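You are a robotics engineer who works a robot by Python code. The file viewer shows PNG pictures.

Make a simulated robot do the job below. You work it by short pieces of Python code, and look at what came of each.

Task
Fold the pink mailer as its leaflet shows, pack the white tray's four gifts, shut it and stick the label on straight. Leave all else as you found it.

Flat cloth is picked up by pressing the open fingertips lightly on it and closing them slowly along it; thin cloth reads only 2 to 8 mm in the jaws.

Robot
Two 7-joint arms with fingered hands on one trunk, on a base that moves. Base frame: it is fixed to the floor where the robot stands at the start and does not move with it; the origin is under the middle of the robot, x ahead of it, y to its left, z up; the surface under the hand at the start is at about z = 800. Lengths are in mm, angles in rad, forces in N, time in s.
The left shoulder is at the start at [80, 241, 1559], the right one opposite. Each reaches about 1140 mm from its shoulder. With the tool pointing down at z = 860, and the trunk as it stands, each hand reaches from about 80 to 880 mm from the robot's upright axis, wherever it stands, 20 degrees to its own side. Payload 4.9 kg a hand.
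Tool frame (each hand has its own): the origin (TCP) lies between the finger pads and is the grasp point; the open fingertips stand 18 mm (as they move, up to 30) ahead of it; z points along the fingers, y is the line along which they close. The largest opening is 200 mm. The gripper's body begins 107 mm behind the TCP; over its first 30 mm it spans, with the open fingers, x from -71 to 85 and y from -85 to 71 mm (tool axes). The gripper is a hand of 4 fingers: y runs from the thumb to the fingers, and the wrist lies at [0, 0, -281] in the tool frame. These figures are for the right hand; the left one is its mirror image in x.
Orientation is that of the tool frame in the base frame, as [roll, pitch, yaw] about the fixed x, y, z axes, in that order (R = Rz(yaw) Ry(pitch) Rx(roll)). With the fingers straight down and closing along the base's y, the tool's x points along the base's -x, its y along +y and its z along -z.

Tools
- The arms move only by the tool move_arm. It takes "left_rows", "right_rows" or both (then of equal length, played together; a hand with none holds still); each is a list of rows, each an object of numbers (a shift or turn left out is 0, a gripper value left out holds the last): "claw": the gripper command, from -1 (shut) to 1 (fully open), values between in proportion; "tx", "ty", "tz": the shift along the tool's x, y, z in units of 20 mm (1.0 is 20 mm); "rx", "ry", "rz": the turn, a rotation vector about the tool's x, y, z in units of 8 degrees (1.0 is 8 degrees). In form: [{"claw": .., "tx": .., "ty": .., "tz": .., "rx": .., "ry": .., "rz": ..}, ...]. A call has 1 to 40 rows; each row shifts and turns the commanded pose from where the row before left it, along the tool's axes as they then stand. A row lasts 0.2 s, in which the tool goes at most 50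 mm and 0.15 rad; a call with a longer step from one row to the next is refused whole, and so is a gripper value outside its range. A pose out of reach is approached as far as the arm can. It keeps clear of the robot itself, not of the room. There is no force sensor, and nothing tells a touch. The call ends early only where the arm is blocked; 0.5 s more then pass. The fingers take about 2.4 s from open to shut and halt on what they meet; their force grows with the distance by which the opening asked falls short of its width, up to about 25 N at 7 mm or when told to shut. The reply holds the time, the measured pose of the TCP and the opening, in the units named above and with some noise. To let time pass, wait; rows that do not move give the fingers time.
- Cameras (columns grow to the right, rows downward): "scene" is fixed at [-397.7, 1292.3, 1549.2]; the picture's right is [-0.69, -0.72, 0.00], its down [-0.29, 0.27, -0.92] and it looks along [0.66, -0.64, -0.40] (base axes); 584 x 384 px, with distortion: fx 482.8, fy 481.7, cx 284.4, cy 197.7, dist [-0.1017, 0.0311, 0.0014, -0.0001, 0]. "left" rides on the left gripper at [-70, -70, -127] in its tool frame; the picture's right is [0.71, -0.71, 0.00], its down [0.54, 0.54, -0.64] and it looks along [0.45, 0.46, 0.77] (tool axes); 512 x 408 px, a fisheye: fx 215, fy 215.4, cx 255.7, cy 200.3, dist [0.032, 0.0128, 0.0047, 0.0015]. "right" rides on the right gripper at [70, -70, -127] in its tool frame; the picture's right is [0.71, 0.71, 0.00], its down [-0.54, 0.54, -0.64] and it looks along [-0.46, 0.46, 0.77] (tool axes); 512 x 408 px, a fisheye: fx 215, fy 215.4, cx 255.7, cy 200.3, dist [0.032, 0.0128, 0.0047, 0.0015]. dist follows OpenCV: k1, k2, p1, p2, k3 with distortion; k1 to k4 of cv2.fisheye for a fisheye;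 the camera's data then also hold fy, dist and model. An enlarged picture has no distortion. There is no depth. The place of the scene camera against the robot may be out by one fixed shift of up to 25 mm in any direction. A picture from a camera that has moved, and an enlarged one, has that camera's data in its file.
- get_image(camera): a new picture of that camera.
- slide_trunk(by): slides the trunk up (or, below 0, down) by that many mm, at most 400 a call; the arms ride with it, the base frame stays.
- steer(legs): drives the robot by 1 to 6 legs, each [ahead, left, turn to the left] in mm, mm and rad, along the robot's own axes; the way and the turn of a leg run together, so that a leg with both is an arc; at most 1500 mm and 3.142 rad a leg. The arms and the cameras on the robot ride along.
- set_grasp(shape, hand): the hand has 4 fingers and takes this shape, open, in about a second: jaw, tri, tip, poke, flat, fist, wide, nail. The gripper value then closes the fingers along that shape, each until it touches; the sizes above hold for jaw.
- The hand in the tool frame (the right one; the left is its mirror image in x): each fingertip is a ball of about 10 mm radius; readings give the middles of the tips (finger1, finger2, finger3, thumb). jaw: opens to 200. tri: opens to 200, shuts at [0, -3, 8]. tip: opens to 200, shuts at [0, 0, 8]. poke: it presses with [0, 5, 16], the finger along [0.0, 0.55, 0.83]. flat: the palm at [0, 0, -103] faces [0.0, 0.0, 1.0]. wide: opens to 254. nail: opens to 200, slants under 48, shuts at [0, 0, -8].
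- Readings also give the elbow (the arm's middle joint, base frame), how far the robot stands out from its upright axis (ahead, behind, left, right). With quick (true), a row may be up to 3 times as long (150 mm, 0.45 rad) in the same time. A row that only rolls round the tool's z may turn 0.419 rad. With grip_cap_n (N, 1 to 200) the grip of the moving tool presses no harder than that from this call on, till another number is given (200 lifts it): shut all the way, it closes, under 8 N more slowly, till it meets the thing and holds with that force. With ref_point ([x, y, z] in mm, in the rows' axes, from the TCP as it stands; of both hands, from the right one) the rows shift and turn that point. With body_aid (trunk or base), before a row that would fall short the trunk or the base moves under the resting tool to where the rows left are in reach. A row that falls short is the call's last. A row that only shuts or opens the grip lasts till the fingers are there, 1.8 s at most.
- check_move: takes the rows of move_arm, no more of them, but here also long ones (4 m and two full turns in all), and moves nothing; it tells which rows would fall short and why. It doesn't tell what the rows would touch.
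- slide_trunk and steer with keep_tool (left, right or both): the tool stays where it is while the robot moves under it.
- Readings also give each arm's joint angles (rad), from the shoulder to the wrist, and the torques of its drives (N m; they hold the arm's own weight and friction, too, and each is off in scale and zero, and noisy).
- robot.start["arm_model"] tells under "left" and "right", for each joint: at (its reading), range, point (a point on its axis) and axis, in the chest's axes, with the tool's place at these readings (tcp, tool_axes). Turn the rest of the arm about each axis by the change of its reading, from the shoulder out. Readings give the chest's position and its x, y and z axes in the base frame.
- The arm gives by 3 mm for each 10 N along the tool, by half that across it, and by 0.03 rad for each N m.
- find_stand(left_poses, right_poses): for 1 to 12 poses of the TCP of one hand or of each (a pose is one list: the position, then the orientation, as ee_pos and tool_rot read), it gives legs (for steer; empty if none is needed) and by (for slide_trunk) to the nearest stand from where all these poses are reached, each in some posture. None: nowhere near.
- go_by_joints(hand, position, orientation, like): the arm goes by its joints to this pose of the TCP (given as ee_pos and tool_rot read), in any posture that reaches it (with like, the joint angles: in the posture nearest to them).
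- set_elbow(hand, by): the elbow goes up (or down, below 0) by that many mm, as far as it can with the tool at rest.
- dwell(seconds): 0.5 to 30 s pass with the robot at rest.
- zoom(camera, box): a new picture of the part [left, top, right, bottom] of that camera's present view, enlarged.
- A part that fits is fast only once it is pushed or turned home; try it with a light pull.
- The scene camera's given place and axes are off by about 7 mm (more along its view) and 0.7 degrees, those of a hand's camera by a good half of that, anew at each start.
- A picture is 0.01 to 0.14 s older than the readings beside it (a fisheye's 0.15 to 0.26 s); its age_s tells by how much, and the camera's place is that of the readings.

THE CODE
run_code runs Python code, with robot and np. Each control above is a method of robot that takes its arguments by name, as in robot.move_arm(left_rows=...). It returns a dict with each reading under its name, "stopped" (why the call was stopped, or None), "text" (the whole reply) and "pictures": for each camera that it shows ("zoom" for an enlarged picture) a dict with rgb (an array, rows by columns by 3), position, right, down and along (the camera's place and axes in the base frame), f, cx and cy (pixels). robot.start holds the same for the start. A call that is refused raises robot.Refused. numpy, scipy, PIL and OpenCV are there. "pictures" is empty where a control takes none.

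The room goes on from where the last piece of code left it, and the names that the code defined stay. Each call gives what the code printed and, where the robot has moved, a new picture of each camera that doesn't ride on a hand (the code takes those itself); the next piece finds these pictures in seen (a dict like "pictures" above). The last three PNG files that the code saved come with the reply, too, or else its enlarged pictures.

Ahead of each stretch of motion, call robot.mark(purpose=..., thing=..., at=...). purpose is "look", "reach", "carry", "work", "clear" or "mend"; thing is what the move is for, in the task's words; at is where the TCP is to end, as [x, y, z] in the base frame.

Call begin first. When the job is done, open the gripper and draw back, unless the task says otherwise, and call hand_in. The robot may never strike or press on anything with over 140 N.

Request:
begin()

```text
The code runs in /workdir/runs/start0.
time: 0.0
left_ee_pos: [550.0, 598.7, 932.2]
left_tool_rot: [-3.139, -0.002, -3.141]
left_grip_width: 200.0
left_shape: jaw
left_fingertips: [[-110.0, 0.1, 8.1], [0.7, 110.1, 8.3], [110.2, 0.1, 9.3], [-0.4, -109.6, 8.5]]
left_joint angles: [0.503, 0.318, 0.195, 1.527, -0.063, -1.836, 0.866]
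left_joint torques: [-1.0, 23.49, 0.47, 12.34, -0.06, -0.17, 0.34]
left_elbow: [231.4, 335.4, 1148.5]
right_ee_pos: [581.2, 83.9, 1021.6]
right_tool_rot: [-3.14, -0.001, 3.141]
right_grip_width: 199.9
right_shape: jaw
right_fingertips: [[109.0, -0.1, 8.1], [0.0, 108.7, 8.2], [-108.7, 0.4, 7.6], [0.0, -110.0, 8.3]]
right_joint angles: [-0.92, 0.41, 0.452, 1.651, -0.195, -2.014, -1.155]
right_joint torques: [0.84, 24.8, -1.7, 14.46, -0.69, -0.25, 0.16]
right_elbow: [224.7, -80.6, 1166.8]
trunk travel left (down, up): [-577.0, 263.0]
robot x, y, heading: [-0.6, 1.3, -0.001]
stands out: [702.0, 300.0, 720.0, 347.0]
chest position: [4.8, 3.5, 1558.1]
chest axes: [[1.0, 0.0, -0.0035], [0.0, 1.0, -0.0022], [0.0035, 0.0022, 1.0]]
at 0 s; pictures: scene
```

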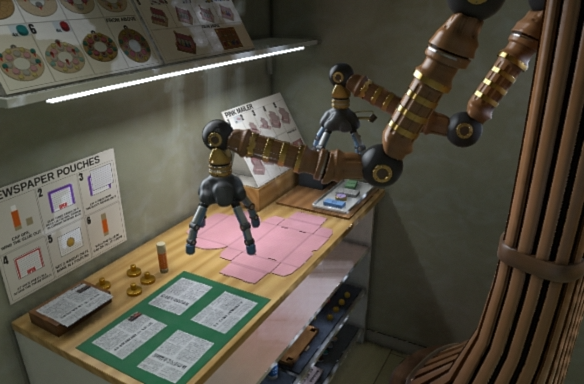

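```python
import numpy as np, cv2, json
from PIL import Image
print(robot.start.keys())
for k,v in robot.start.items():
    if k not in('pictures',): print(k, v)
def save(p,name,scale=1):
    im=Image.fromarray(p['rgb'])
    if scale!=1: im=im.resize((int(im.width*scale),int(im.height*scale)),Image.LANCZOS)
    im.save(name)
L=robot.get_image(camera='left'); R=robot.get_image(camera='right')
print(L['text'])
print({k:v for k,v in L['pictures']['left'].items() if k!='rgb'})
save(L['pictures']['left'],'l.png',2); save(R['pictures']['right'],'r.png',2)
z=robot.zoom(camera='scene',box=[210,85,320,195])
save(z['pictures']['zoom'],'z.png')
print({k:v for k,v in z['pictures']['zoom'].items() if k!='rgb'}, z['pictures']['zoom']['rgb'].shape)
```

```text
dict_keys(['stopped', 'text', 'time', 'left_ee_pos', 'left_tool_rot', 'left_grip_width', 'left_shape', 'left_fingertips', 'left_joint angles', 'left_joint torques', 'left_elbow', 'right_ee_pos', 'right_tool_rot', 'right_grip_width', 'right_shape', 'right_fingertips', 'right_joint angles', 'right_joint torques', 'right_elbow', 'trunk travel left (down, up)', 'robot x, y, heading', 'stands out', 'chest position', 'chest axes', 'pictures', 'arm_model'])
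stopped None
text time: 0.0
left_ee_pos: [550.0, 598.7, 932.2]
left_tool_rot: [-3.139, -0.002, -3.141]
left_grip_width: 200.0
left_shape: jaw
left_fingertips: [[-110.0, 0.1, 8.1], [0.7, 110.1, 8.3], [110.2, 0.1, 9.3], [-0.4, -109.6, 8.5]]
left_joint angles: [0.503, 0.318, 0.195, 1.527, -0.063, -1.836, 0.866]
left_joint torques: [-1.0, 23.49, 0.47, 12.34, -0.06, -0.17, 0.34]
left_elbow: [231.4, 335.4, 1148.5]
right_ee_pos: [581.2, 83.9, 1021.6]
right_tool_rot: [-3.14, -0.001, 3.141]
right_grip_width: 199.9
right_shape: jaw
right_fingertips: [[109.0, -0.1, 8.1], [0.0, 108.7, 8.2], [-108.7, 0.4, 7.6], [0.0, -110.0, 8.3]]
right_joint angles: [-0.92, 0.41, 0.452, 1.651, -0.195, -2.014, -1.155]
right_joint torques: [0.84, 24.8, -1.7, 14.46, -0.69, -0.25, 0.16]
right_elbow: [224.7, -80.6, 1166.8]
trunk travel left (down, up): [-577.0, 263.0]
robot x, y, heading: [-0.6, 1.3, -0.001]
stands out: [702.0, 300.0, 720.0, 347.0]
chest position: [4.8, 3.5, 1558.1]
chest axes: [[1.0, 0.0, -0.0035], [0.0, 1.0, -0.0022], [0.0035, 0.0022, 1.0]]
time 0.0
left_ee_pos [550.0, 598.7, 932.2]
left_tool_rot [-3.139, -0.002, -3.141]
left_grip_width 200.0
left_shape jaw
left_fingertips [[-110.0, 0.1, 8.1], [0.7, 110.1, 8.3], [110.2, 0.1, 9.3], [-0.4, -109.6, 8.5]]
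left_joint angles [0.503, 0.318, 0.195, 1.527, -0.063, -1.836, 0.866]
left_joint torques [-1.0, 23.49, 0.47, 12.34, -0.06, -0.17, 0.34]
left_elbow [231.4, 335.4, 1148.5]
right_ee_pos [581.2, 83.9, 1021.6]
right_tool_rot [-3.14, -0.001, 3.141]
right_grip_width 199.9
right_shape jaw
right_fingertips [[109.0, -0.1, 8.1], [0.0, 108.7, 8.2], [-108.7, 0.4, 7.6], [0.0, -110.0, 8.3]]
right_joint angles [-0.92, 0.41, 0.452, 1.651, -0.195, -2.014, -1.155]
right_joint torques [0.84, 24.8, -1.7, 14.46, -0.69, -0.25, 0.16]
right_elbow [224.7, -80.6, 1166.8]
trunk travel left (down, up) [-577.0, 263.0]
robot x, y, heading [-0.6, 1.3, -0.001]
stands out [702.0, 300.0, 720.0, 347.0]
chest position [4.8, 3.5, 1558.1]
chest axes [[1.0, 0.0, -0.0035], [0.0, 1.0, -0.0022], [0.0035, 0.0022, 1.0]]
arm_model {'left': {'at': [0.50231, 0.31835, 0.19548, 1.52716, -0.06248, -1.83644, 0.86586], 'range': [[-1.8675, 1.8675], [-1.15192, 2.16421], [-2.56563, 2.56563], [0.03491, 2.56563], [-2.86234, 2.86234], [-2.00713, 2.00713], [-3.00197, 3.00197]], 'point': [[74.1, 237.3, 111.2], [74.5, 237.5, 0.9], [111.7, 258.0, -126.3], [228.6, 331.5, -410.3], [335.6, 419.1, -414.6], [541.5, 594.4, -339.0], [541.9, 594.6, -409.0]], 'axis': [[-0.0035, -0.0022, 1.0], [0.4815, -0.8764, -0.0002], [-0.2777, -0.1528, 0.9484], [0.6338, -0.771, 0.0614], [-0.7334, -0.6243, -0.2692], [0.6479, -0.7617, 0.0013], [-0.0061, -0.0035, 1.0]], 'slides': [False, False, False, False, False, False, False], 'tcp': [543.2, 595.3, -619.7], 'tool_axes': [[-1.0, 0.0001, -0.0061], [0.0001, 1.0, 0.0035], [0.0061, 0.0035, -1.0]]}, 'right': {'at': [-0.91961, 0.41103, 0.45291, 1.65056, -0.19495, -2.01376, -1.15558], 'range': [[-1.8675, 1.8675], [-1.15192, 2.16421], [-2.56563, 2.56563], [0.03491, 2.56563], [-2.86234, 2.86234], [-2.00713, 2.00713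], [-3.00197, 3.00197]], 'point': [[74.1, -244.6, 110.2], [74.5, -244.3, -0.1], [107.4, -201.5, -122.9], [219.3, -85.2, -394.4], [341.1, -22.8, -373.5], [572.4, 79.0, -251.5], [572.8, 79.3, -321.5]], 'axis': [[0.0035, 0.0022, -1.0], [0.7953, -0.6062, 0.0015], [0.2454, 0.3197, -0.9152], [0.4726, -0.8637, -0.175], [0.8242, 0.3629, 0.4348], [0.4033, -0.9151, -0.0006], [0.0061, 0.0033, -1.0]], 'slides': [False, False, False, False, False, False, False], 'tcp': [574.1, 80.0, -532.2], 'tool_axes': [[-1.0, 0.0001, -0.0061], [0.0001, 1.0, 0.0033], [0.0061, 0.0033, -1.0]]}}
taken
{'position': array([ 618.8,  529.9, 1059.4]), 'right': array([-0.7073, -0.7069, -0.0021]), 'down': array([-0.5425,  0.5409,  0.6428]), 'along': array([-0.4532,  0.4557, -0.7661]), 'f': 215.0, 'cx': 255.7, 'cy': 200.3, 'fy': 215.4, 'dist': array([0.032 , 0.0128, 0.0047, 0.0015]), 'model': 'fisheye', 'age_s': 0.215}
{'position': array([-397.7, 1292.3, 1549.2]), 'right': array([-0.6912, -0.7227,  0.    ]), 'down': array([-0.2854,  0.273 , -0.9187]), 'along': array([ 0.6639, -0.635 , -0.395 ]), 'f': 1671.3, 'cx': 359.7, 'cy': 394.4, 'age_s': 0.087} (385, 584, 3)
at 0 s; pictures: l.png, r.png, z.png
```

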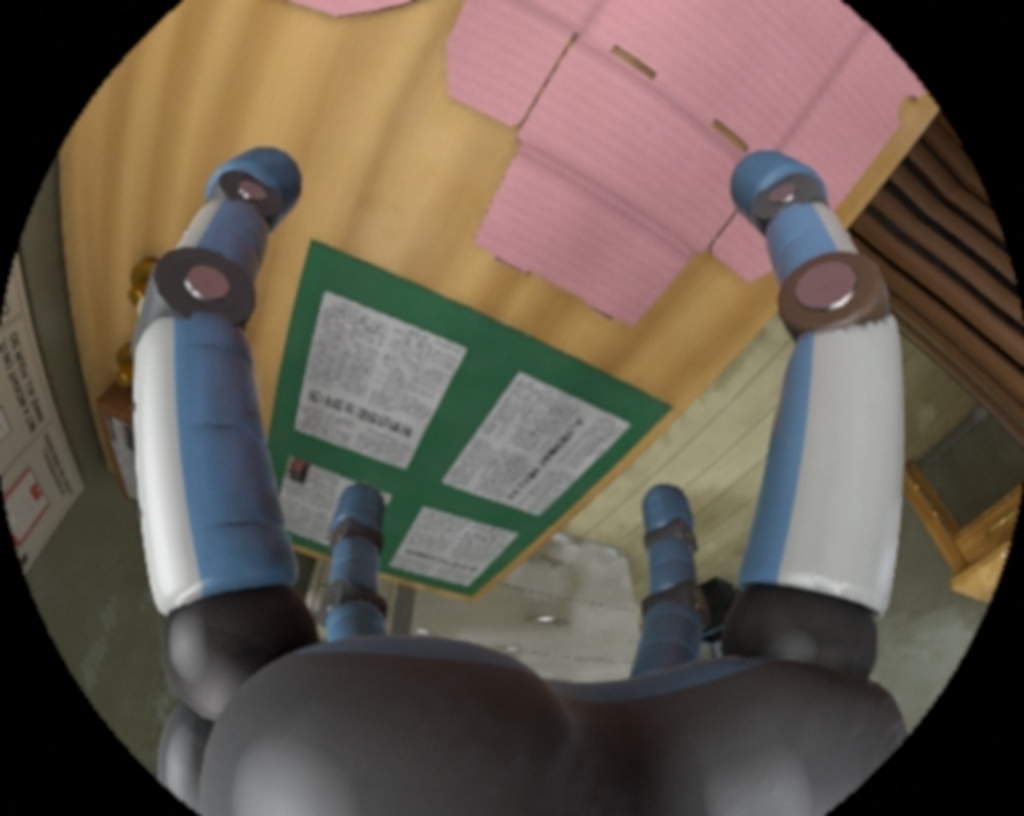

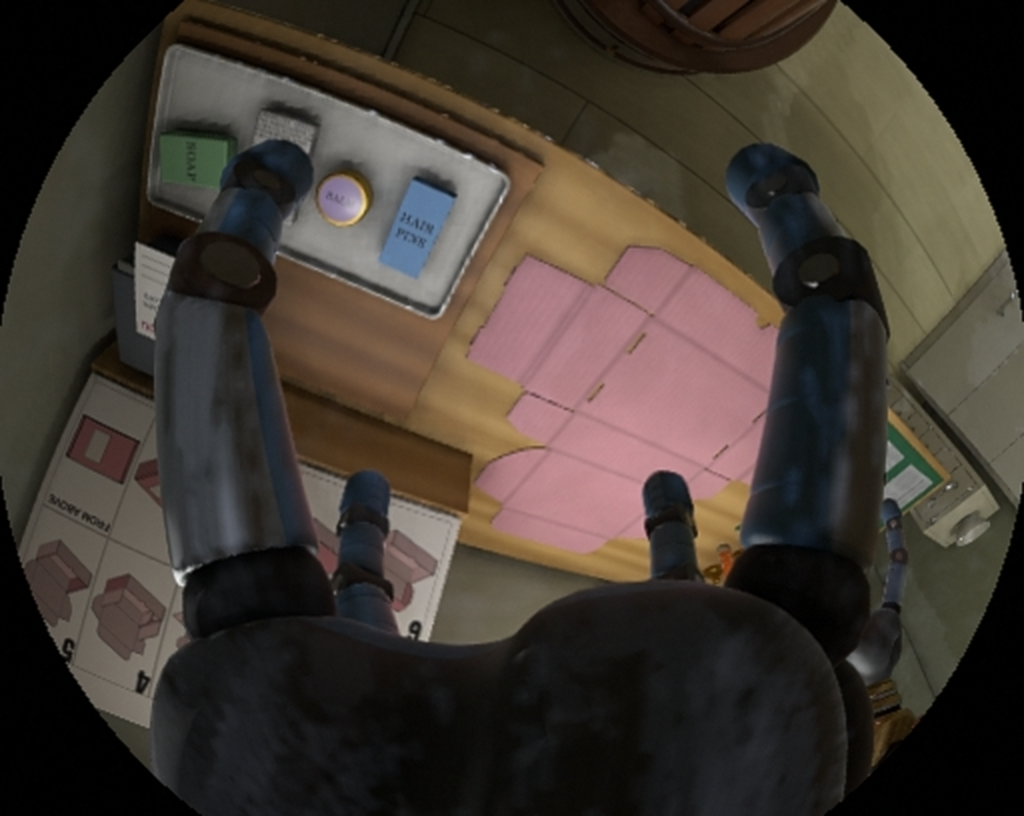

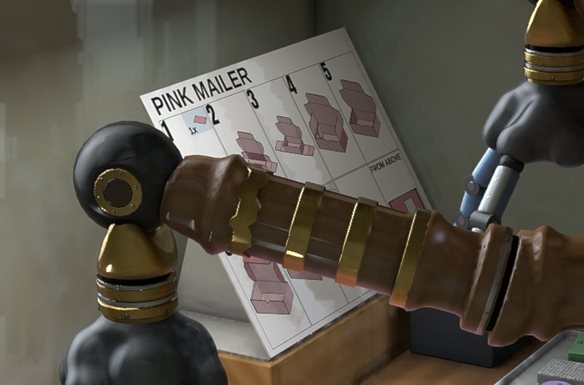

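```python
def Z(cam,box,name,scale=1.5):
    z=robot.zoom(camera=cam,box=box)['pictures']['zoom']
    save(z,name,scale); return z
z1=Z('scene',[235,95,305,145],'a.png',2)
z2=Z('scene',[185,180,345,290],'b.png',2)
z3=Z('scene',[275,155,395,235],'c.png',2)
```

```text
at 0 s; pictures: a.png, b.png, c.png
```

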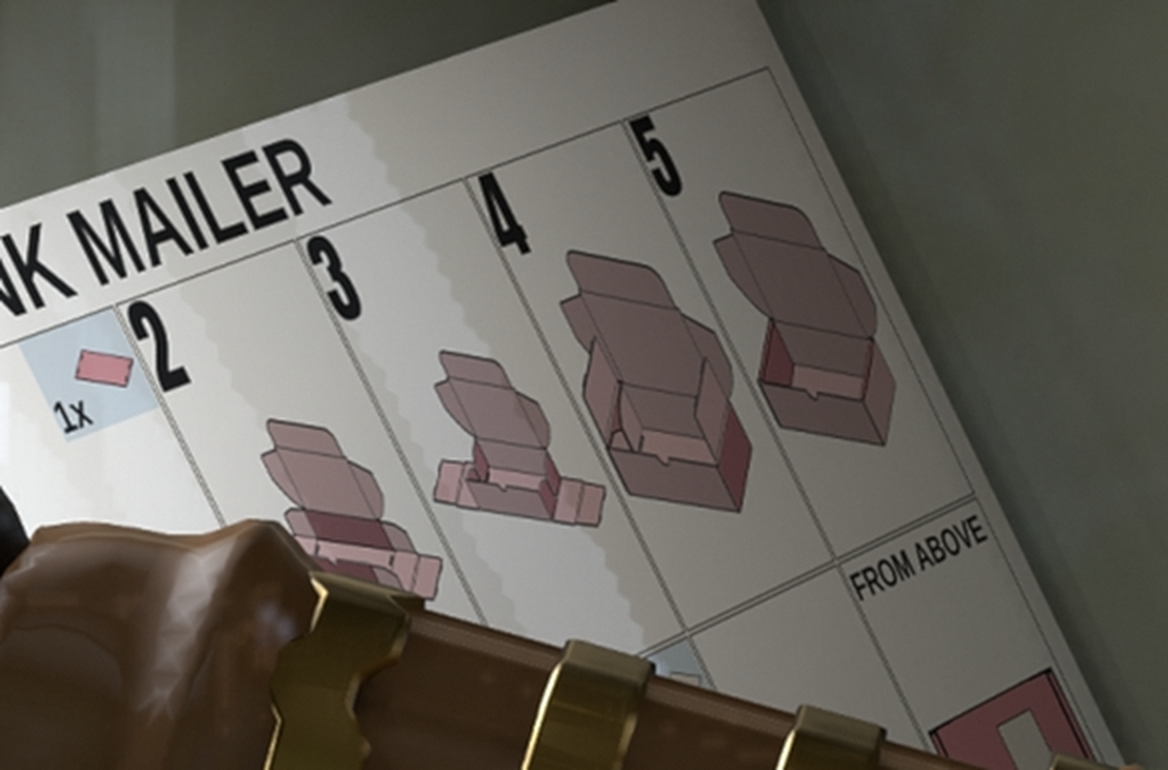

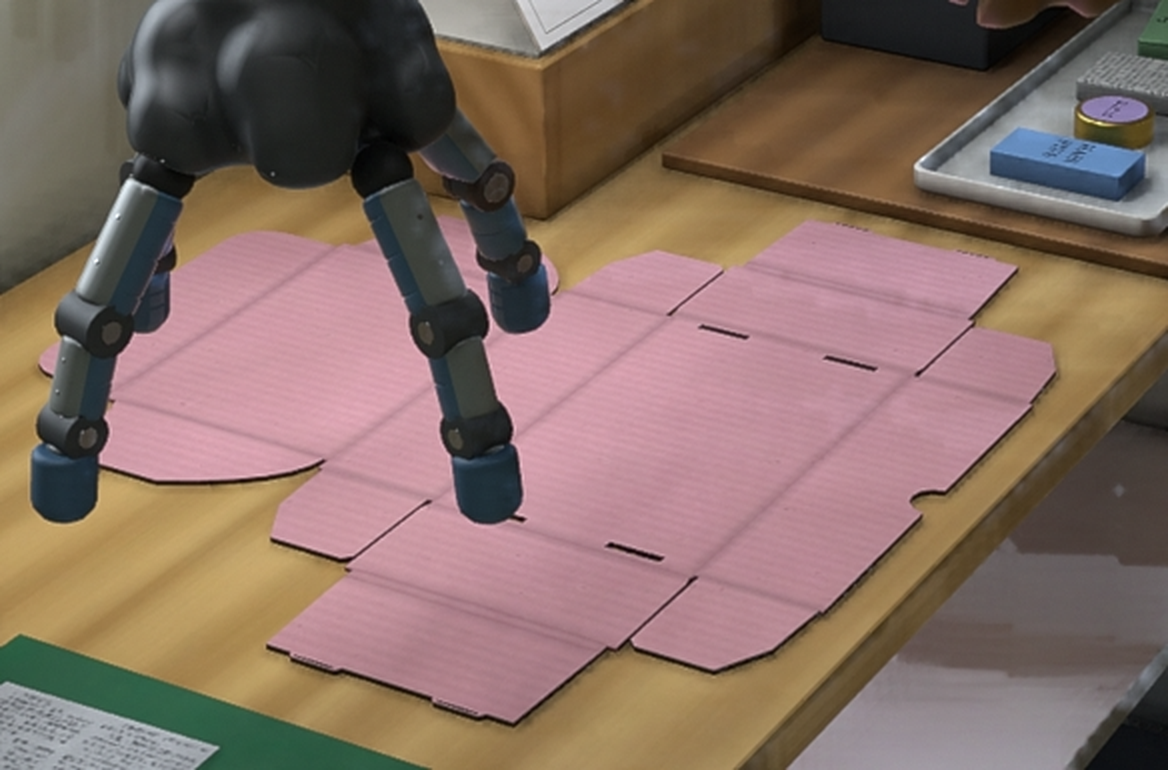

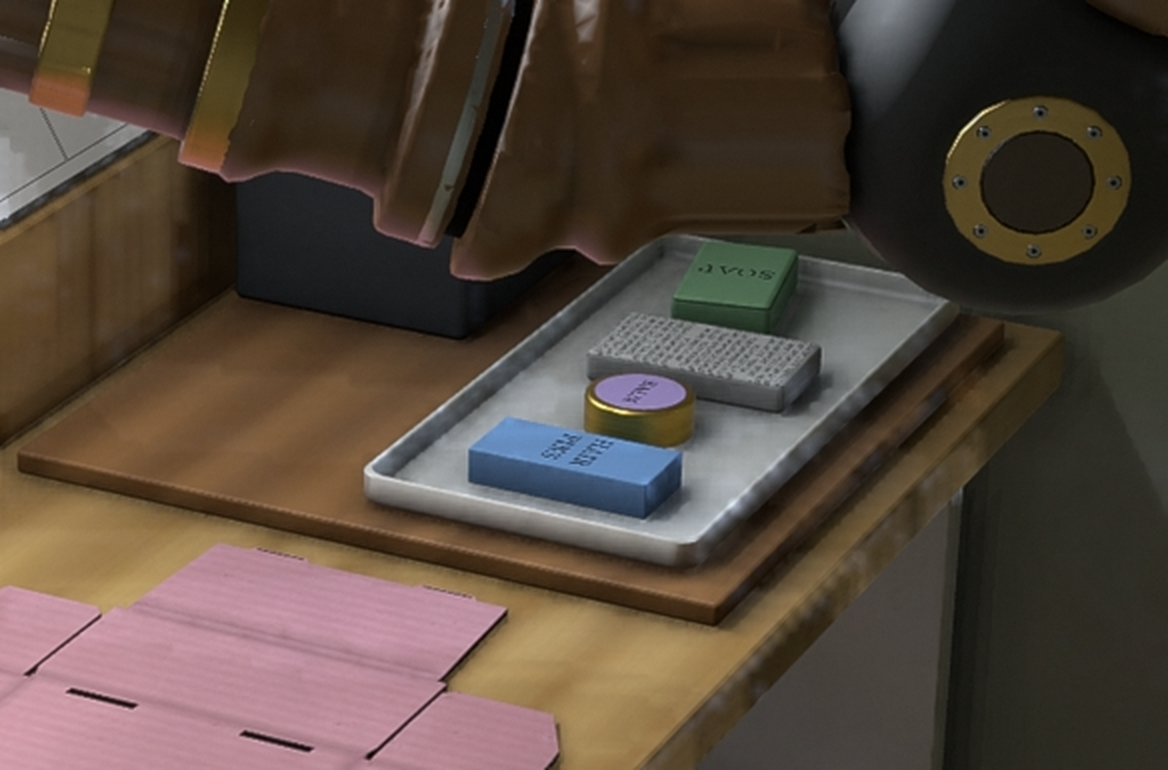

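```python
z4=Z('right',[0,180,130,370],'a.png',2)
z5=Z('right',[120,200,250,330],'b.png',2)
z6=Z('right',[50,10,270,190],'c.png',2)
```

```text
at 0 s; pictures: a.png, b.png, c.png
```

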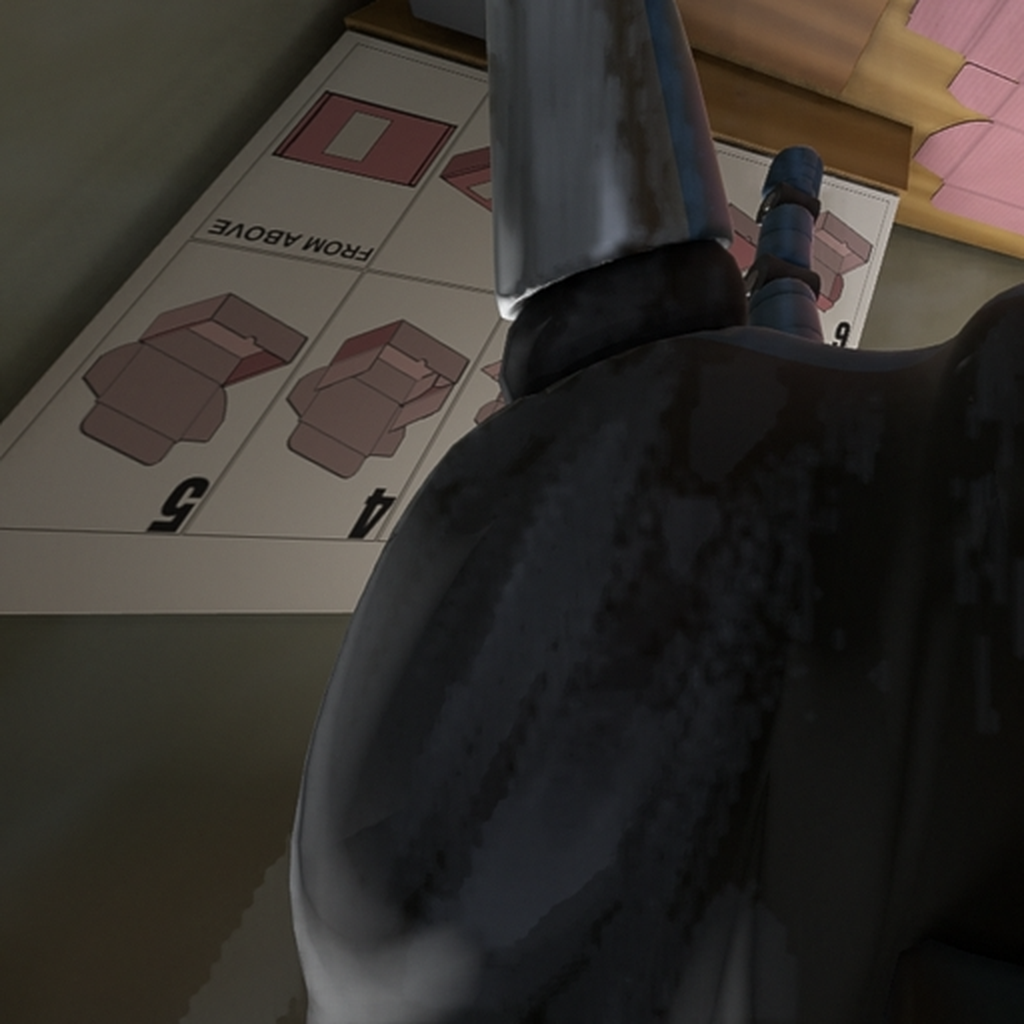

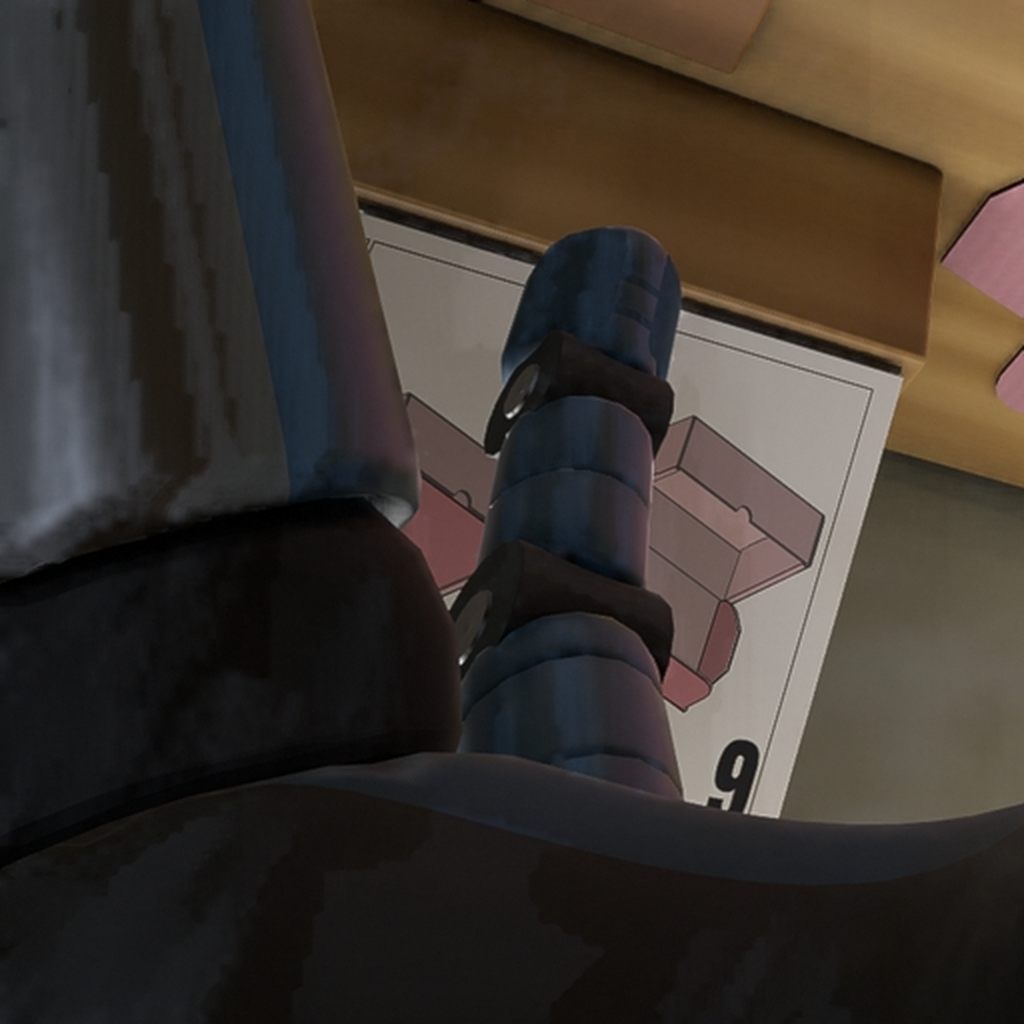

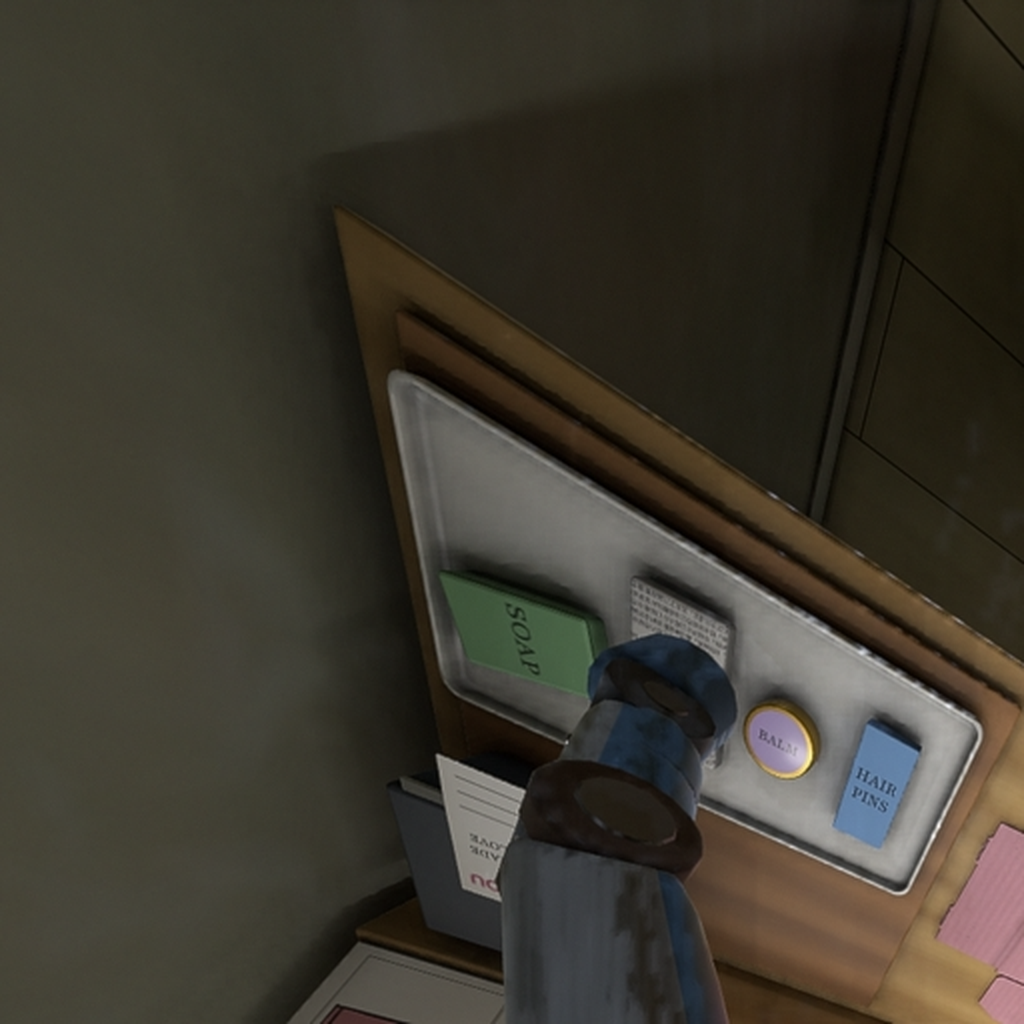

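```python
from scipy.spatial.transform import Rotation as Rot
def proj(p,P):
    P=np.asarray(P,float); sh=P.shape[:-1]; P=P.reshape(-1,3)
    d=P-np.array(p['position'])
    x=d@p['right']; y=d@p['down']; z=d@p['along']
    f=p['f']; fy=p.get('fy',f)
    if p.get('model')=='fisheye':
        r=np.hypot(x,y); th=np.arctan2(r,z); k=p['dist']
        td=th*(1+k[0]*th**2+k[1]*th**4+k[2]*th**6+k[3]*th**8)
        s=td/np.maximum(r,1e-9); u=f*x*s+p['cx']; v=fy*y*s+p['cy']
    else:
        z=np.where(z>1,z,np.nan); a=x/z; b=y/z
        if 'dist' in p and p['dist'] is not None:
            k1,k2,p1,p2,k3=p['dist']; r2=a*a+b*b; g=1+k1*r2+k2*r2**2+k3*r2**3
            a,b=a*g+2*p1*a*b+p2*(r2+2*a*a), b*g+p1*(r2+2*b*b)+2*p2*a*b
        u=f*a+p['cx']; v=fy*b+p['cy']
    return np.stack([u,v],-1).reshape(sh+(2,))
def ray(p,u,v):
    f=p['f']; fy=p.get('fy',f); a=(u-p['cx'])/f; b=(v-p['cy'])/fy
    if p.get('model')=='fisheye':
        td=np.hypot(a,b); th=td; k=p['dist']
        for _ in range(30): th=th-(th*(1+k[0]*th**2+k[1]*th**4+k[2]*th**6+k[3]*th**8)-td)/(1+3*k[0]*th**2+5*k[1]*th**4+7*k[2]*th**6+9*k[3]*th**8)
        s=np.sin(th)/max(td,1e-9); d=np.array([a*s,b*s,np.cos(th)])
    else:
        if 'dist' in p and p['dist'] is not None:
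            q=cv2.undistortPoints(np.array([[[u,v]]],float),np.array([[f,0,p['cx']],[0,fy,p['cy']],[0,0,1]]),np.array(p['dist']))[0,0]; a,b=q
        d=np.array([a,b,1.]); d/=np.linalg.norm(d)
    return d[0]*np.array(p['right'])+d[1]*np.array(p['down'])+d[2]*np.array(p['along'])
def hit(p,u,v,z=800,ax=2):
    d=ray(p,u,v); o=np.array(p['position']); return o+d*(z-o[ax])/d[ax]
def tri(obs):
    A=np.zeros((3,3)); b=np.zeros(3)
    for p,u,v in obs:
        d=ray(p,u,v); M=np.eye(3)-np.outer(d,d); A+=M; b+=M@np.array(p['position'])
    X=np.linalg.solve(A,b)
    res=[np.linalg.norm(np.cross(X-np.array(p['position']),ray(p,u,v))) for p,u,v in obs]
    return X,res
def topmap(p,xr,yr,z=803,s=2,grid=50,name=None):
    # picture: up = +x, left = +y
    xs=np.arange(xr[1],xr[0],-1/s); ys=np.arange(yr[1],yr[0],-1/s)
    X,Y=np.meshgrid(xs,ys,indexing='ij'); uv=proj(p,np.stack([X,Y,np.full_like(X,z)],-1)).astype(np.float32)
    im=cv2.remap(p['rgb'],np.nan_to_num(uv[...,0],nan=-9),np.nan_to_num(uv[...,1],nan=-9),cv2.INTER_CUBIC)
    im=np.ascontiguousarray(im)
    if grid:
        ov=im.copy()
        for x in range(int(np.ceil(xr[0]/grid))*grid,int(xr[1])+1,grid):
            r=int((xr[1]-x)*s); cv2.line(ov,(0,r),(im.shape[1],r),(0,255,255),1); cv2.putText(im,str(x),(2,r-2),0,0.45,(255,255,0),1);cv2.putText(ov,str(x),(2,r-2),0,0.45,(255,255,0),1)
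        for y in range(int(np.ceil(yr[0]/grid))*grid,int(yr[1])+1,grid):
            c=int((yr[1]-y)*s); cv2.line(ov,(c,0),(c,im.shape[0]),(0,255,255),1); cv2.putText(im,str(y),(c+2,12),0,0.45,(255,255,0),1);cv2.putText(ov,str(y),(c+2,12),0,0.45,(255,255,0),1)
        im=cv2.addWeighted(im,0.7,ov,0.3,0)
    if name: Image.fromarray(im).save(name)
    return im
pL=L['pictures']['left']; pR=R['pictures']['right']; pS=robot.start['pictures']['scene']
print({k:v for k,v in pS.items() if k!='rgb'})
topmap(pR,(350,950),(-350,650),s=1.3,name='a.png')
topmap(pL,(350,950),(0,1000),s=1.3,name='b.png')
topmap(z2,(350,950),(0,700),s=1.6,name='c.png');
```

```text
{'position': array([-397.7, 1292.3, 1549.2]), 'right': array([-0.6912, -0.7227,  0.    ]), 'down': array([-0.2854,  0.273 , -0.9187]), 'along': array([ 0.6639, -0.635 , -0.395 ]), 'f': 482.8, 'cx': 284.4, 'cy': 197.7, 'fy': 481.7, 'dist': array([-1.017e-01,  3.110e-02,  1.400e-03, -1.000e-04,  0.000e+00]), 'model': 'radial', 'age_s': 0.087}
at 0 s; pictures: a.png, b.png, c.png
```

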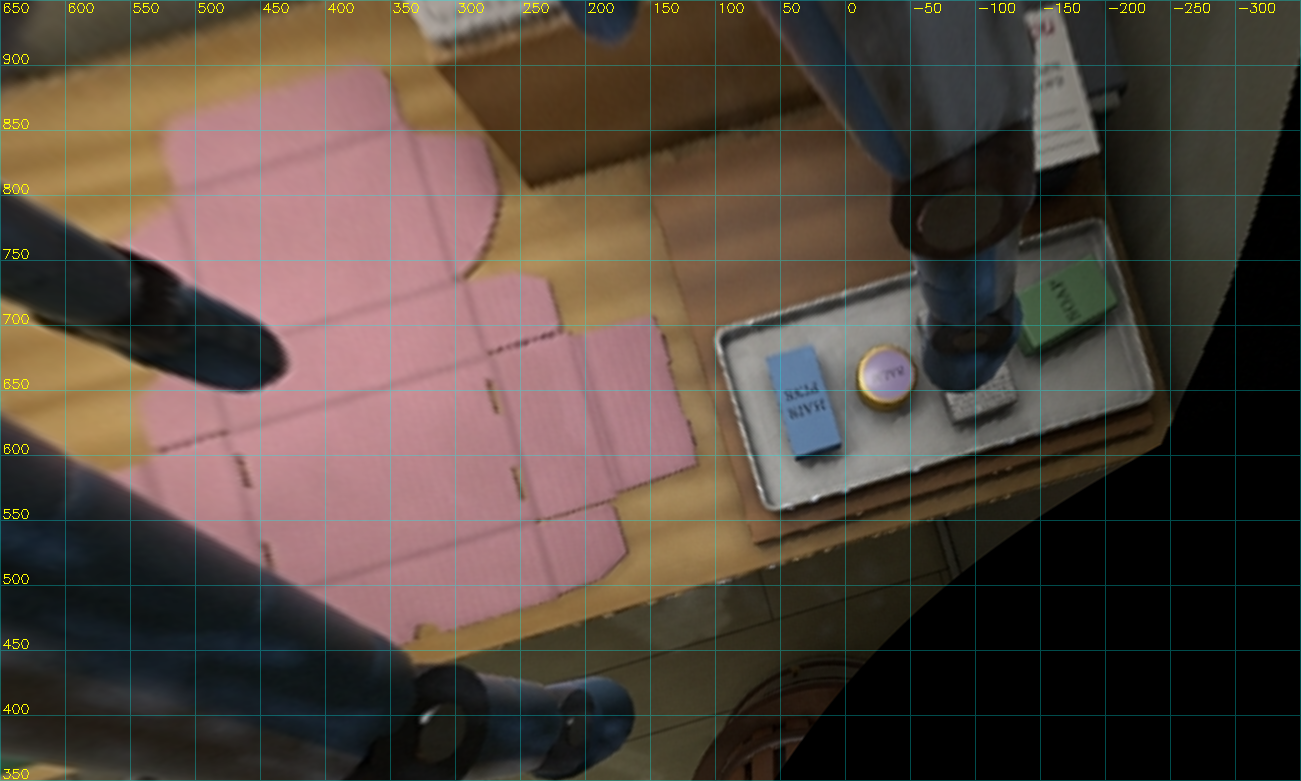

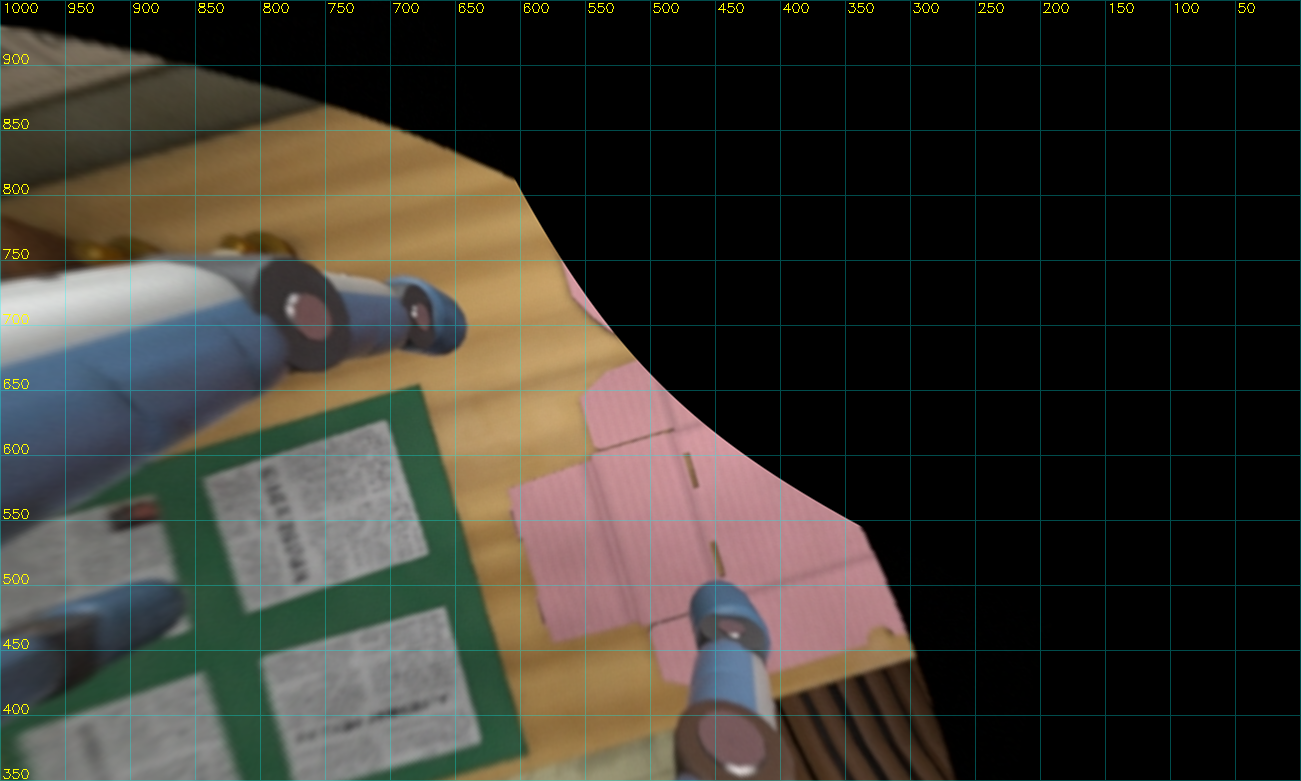

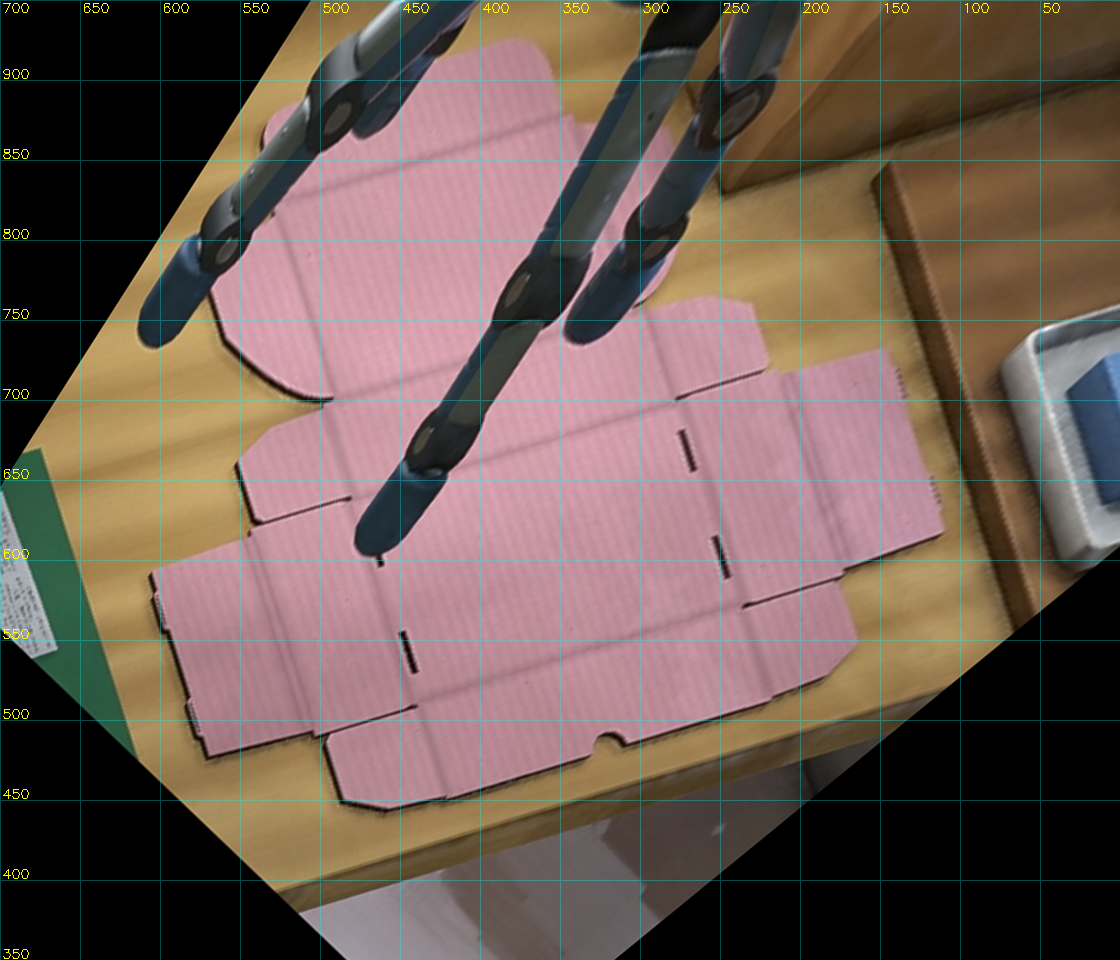

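```python
za=Z('scene',[205,240,285,292],'a.png',2)
zb=Z('scene',[185,200,255,262],'b.png',2)
zc=Z('scene',[270,205,345,265],'c.png',2)
```

```text
at 0 s; pictures: a.png, b.png, c.png
```

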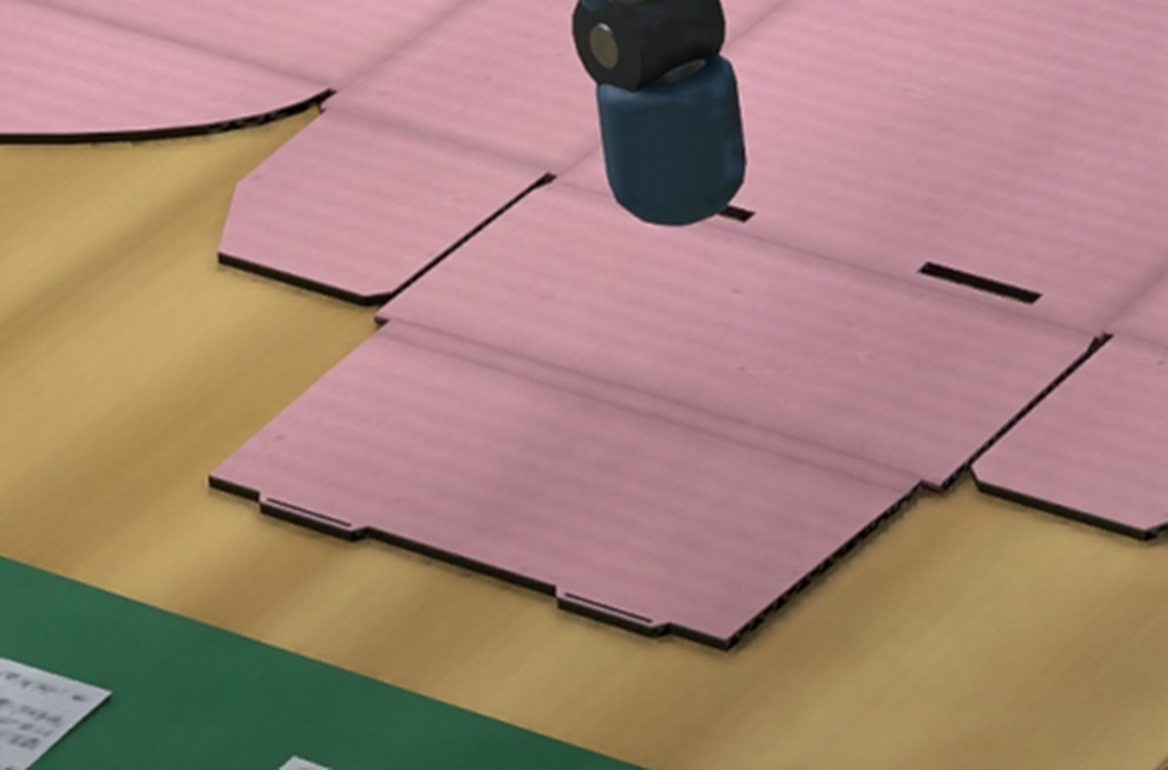

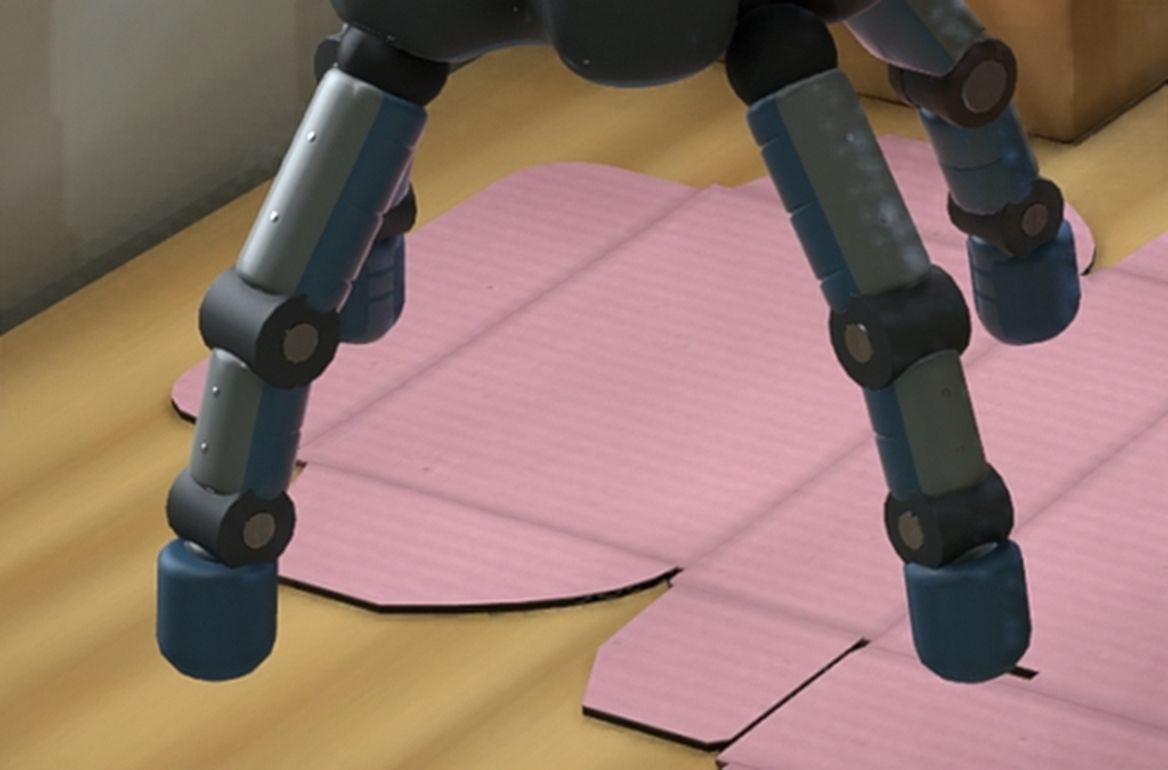

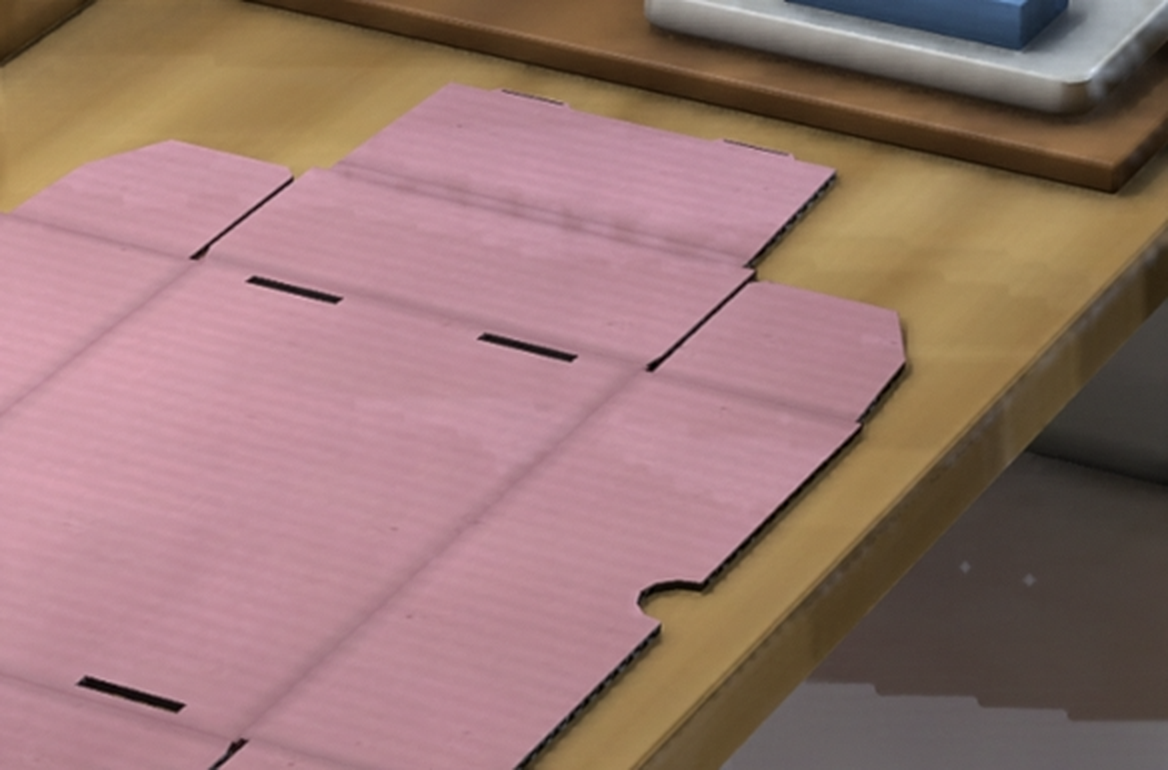

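```python
def frame(o,th):
    c,s=np.cos(th),np.sin(th)
    return dict(o=np.array([o[0],o[1],0.]),R=np.array([[c,-s,0],[s,c,0],[0,0,1.]]),th=th)
def W(F,p): return np.asarray(p,float)@F['R'].T+F['o']
def Lc(F,P): return (np.asarray(P,float)-F['o'])@F['R']
def zooms_for(cam,pts,size=90,base=None):
    base=base or robot.get_image(camera=cam)['pictures'][cam]
    uv=proj(base,pts).reshape(-1,2); H,Wd=base['rgb'].shape[:2]
    ok=(uv[:,0]>0)&(uv[:,0]<Wd)&(uv[:,1]>0)&(uv[:,1]<H); uv=uv[ok]
    out=[]
    sw=size*(1.5 if cam=='scene' else 1); sh=size
    u0,v0=uv.min(0); u1,v1=uv.max(0)
    for a in np.arange(u0-3,u1,sw*0.8):
        for b in np.arange(v0-3,v1,sh*0.8):
            if not ((uv[:,0]>=a)&(uv[:,0]<a+sw*0.8)&(uv[:,1]>=b)&(uv[:,1]<b+sh*0.8)).any(): continue
            aa=int(np.clip(a-0.1*sw,0,Wd-sw)); bb=int(np.clip(b-0.1*sh,0,H-sh))
            try: out.append(robot.zoom(camera=cam,box=[aa,bb,int(aa+sw),int(bb+sh)])['pictures']['zoom'])
            except Exception as e: print('z',e)
    return base,out
def mosaic(ps,F,ur,vr,z=803,s=2,grid=20,name=None,gain=1.0,lines=None):
    us=np.arange(ur[1],ur[0],-1/s); vs=np.arange(vr[1],vr[0],-1/s)
    U,V=np.meshgrid(us,vs,indexing='ij'); P=W(F,np.stack([U,V,np.full_like(U,z)],-1))
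    im=np.zeros(U.shape+(3,),np.uint8); best=np.full(U.shape,-1e9)
    for p in ps:
        uv=np.nan_to_num(proj(p,P),nan=-99).astype(np.float32); H,Wd=p['rgb'].shape[:2]
        m=np.minimum(np.minimum(uv[...,0],Wd-1-uv[...,0]),np.minimum(uv[...,1],H-1-uv[...,1]))
        sc=np.where(m>0,m+(1000 if 'dist' not in p else 0),-1e9)
        w=cv2.remap(p['rgb'],uv[...,0],uv[...,1],cv2.INTER_CUBIC); sel=sc>best; im[sel]=w[sel]; best=np.maximum(best,sc)
    im=np.clip(im*gain,0,255).astype(np.uint8)
    if grid:
        ov=im.copy()
        for x in range(int(np.ceil(ur[0]/grid))*grid,int(ur[1])+1,grid):
            r=int(round((ur[1]-x)*s)); cv2.line(ov,(0,r),(im.shape[1],r),(0,255,255),1)
            for I in(im,ov): cv2.putText(I,str(x),(2,r-2),0,0.4,(255,255,0),1)
        for y in range(int(np.ceil(vr[0]/grid))*grid,int(vr[1])+1,grid):
            c=int(round((vr[1]-y)*s)); cv2.line(ov,(c,0),(c,im.shape[0]),(0,255,255),1)
            for I in(im,ov): cv2.putText(I,str(y),(c+2,12),0,0.4,(255,255,0),1)
        im=cv2.addWeighted(im,0.8,ov,0.2,0)
    if name: Image.fromarray(im).save(name)
    return im
B=frame((585,362),np.radians(16.2))
def gridpts(F,ur,vr,z=803,n=25):
    U,V=np.meshgrid(np.linspace(*ur,n),np.linspace(*vr,n)); return W(F,np.stack([U,V,np.full_like(U,z)],-1))
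ur,vr=(-170,350),(-280,280)
b,zsR=zooms_for('right',gridpts(B,ur,vr)); mR=mosaic([b]+zsR,B,ur,vr,s=2.2,name='a.png',gain=1.3)
b,zsL=zooms_for('left',gridpts(B,ur,vr)); mL=mosaic([b]+zsL,B,ur,vr,s=2.2,name='b.png',gain=1.2)
b,zsS=zooms_for('scene',gridpts(B,ur,vr),size=64); mS=mosaic([b]+zsS,B,ur,vr,s=2.2,name='c.png')
print(len(zsR),len(zsL),len(zsS))
```

```text
14 17 8
at 0 s; pictures: a.png, b.png, c.png
```

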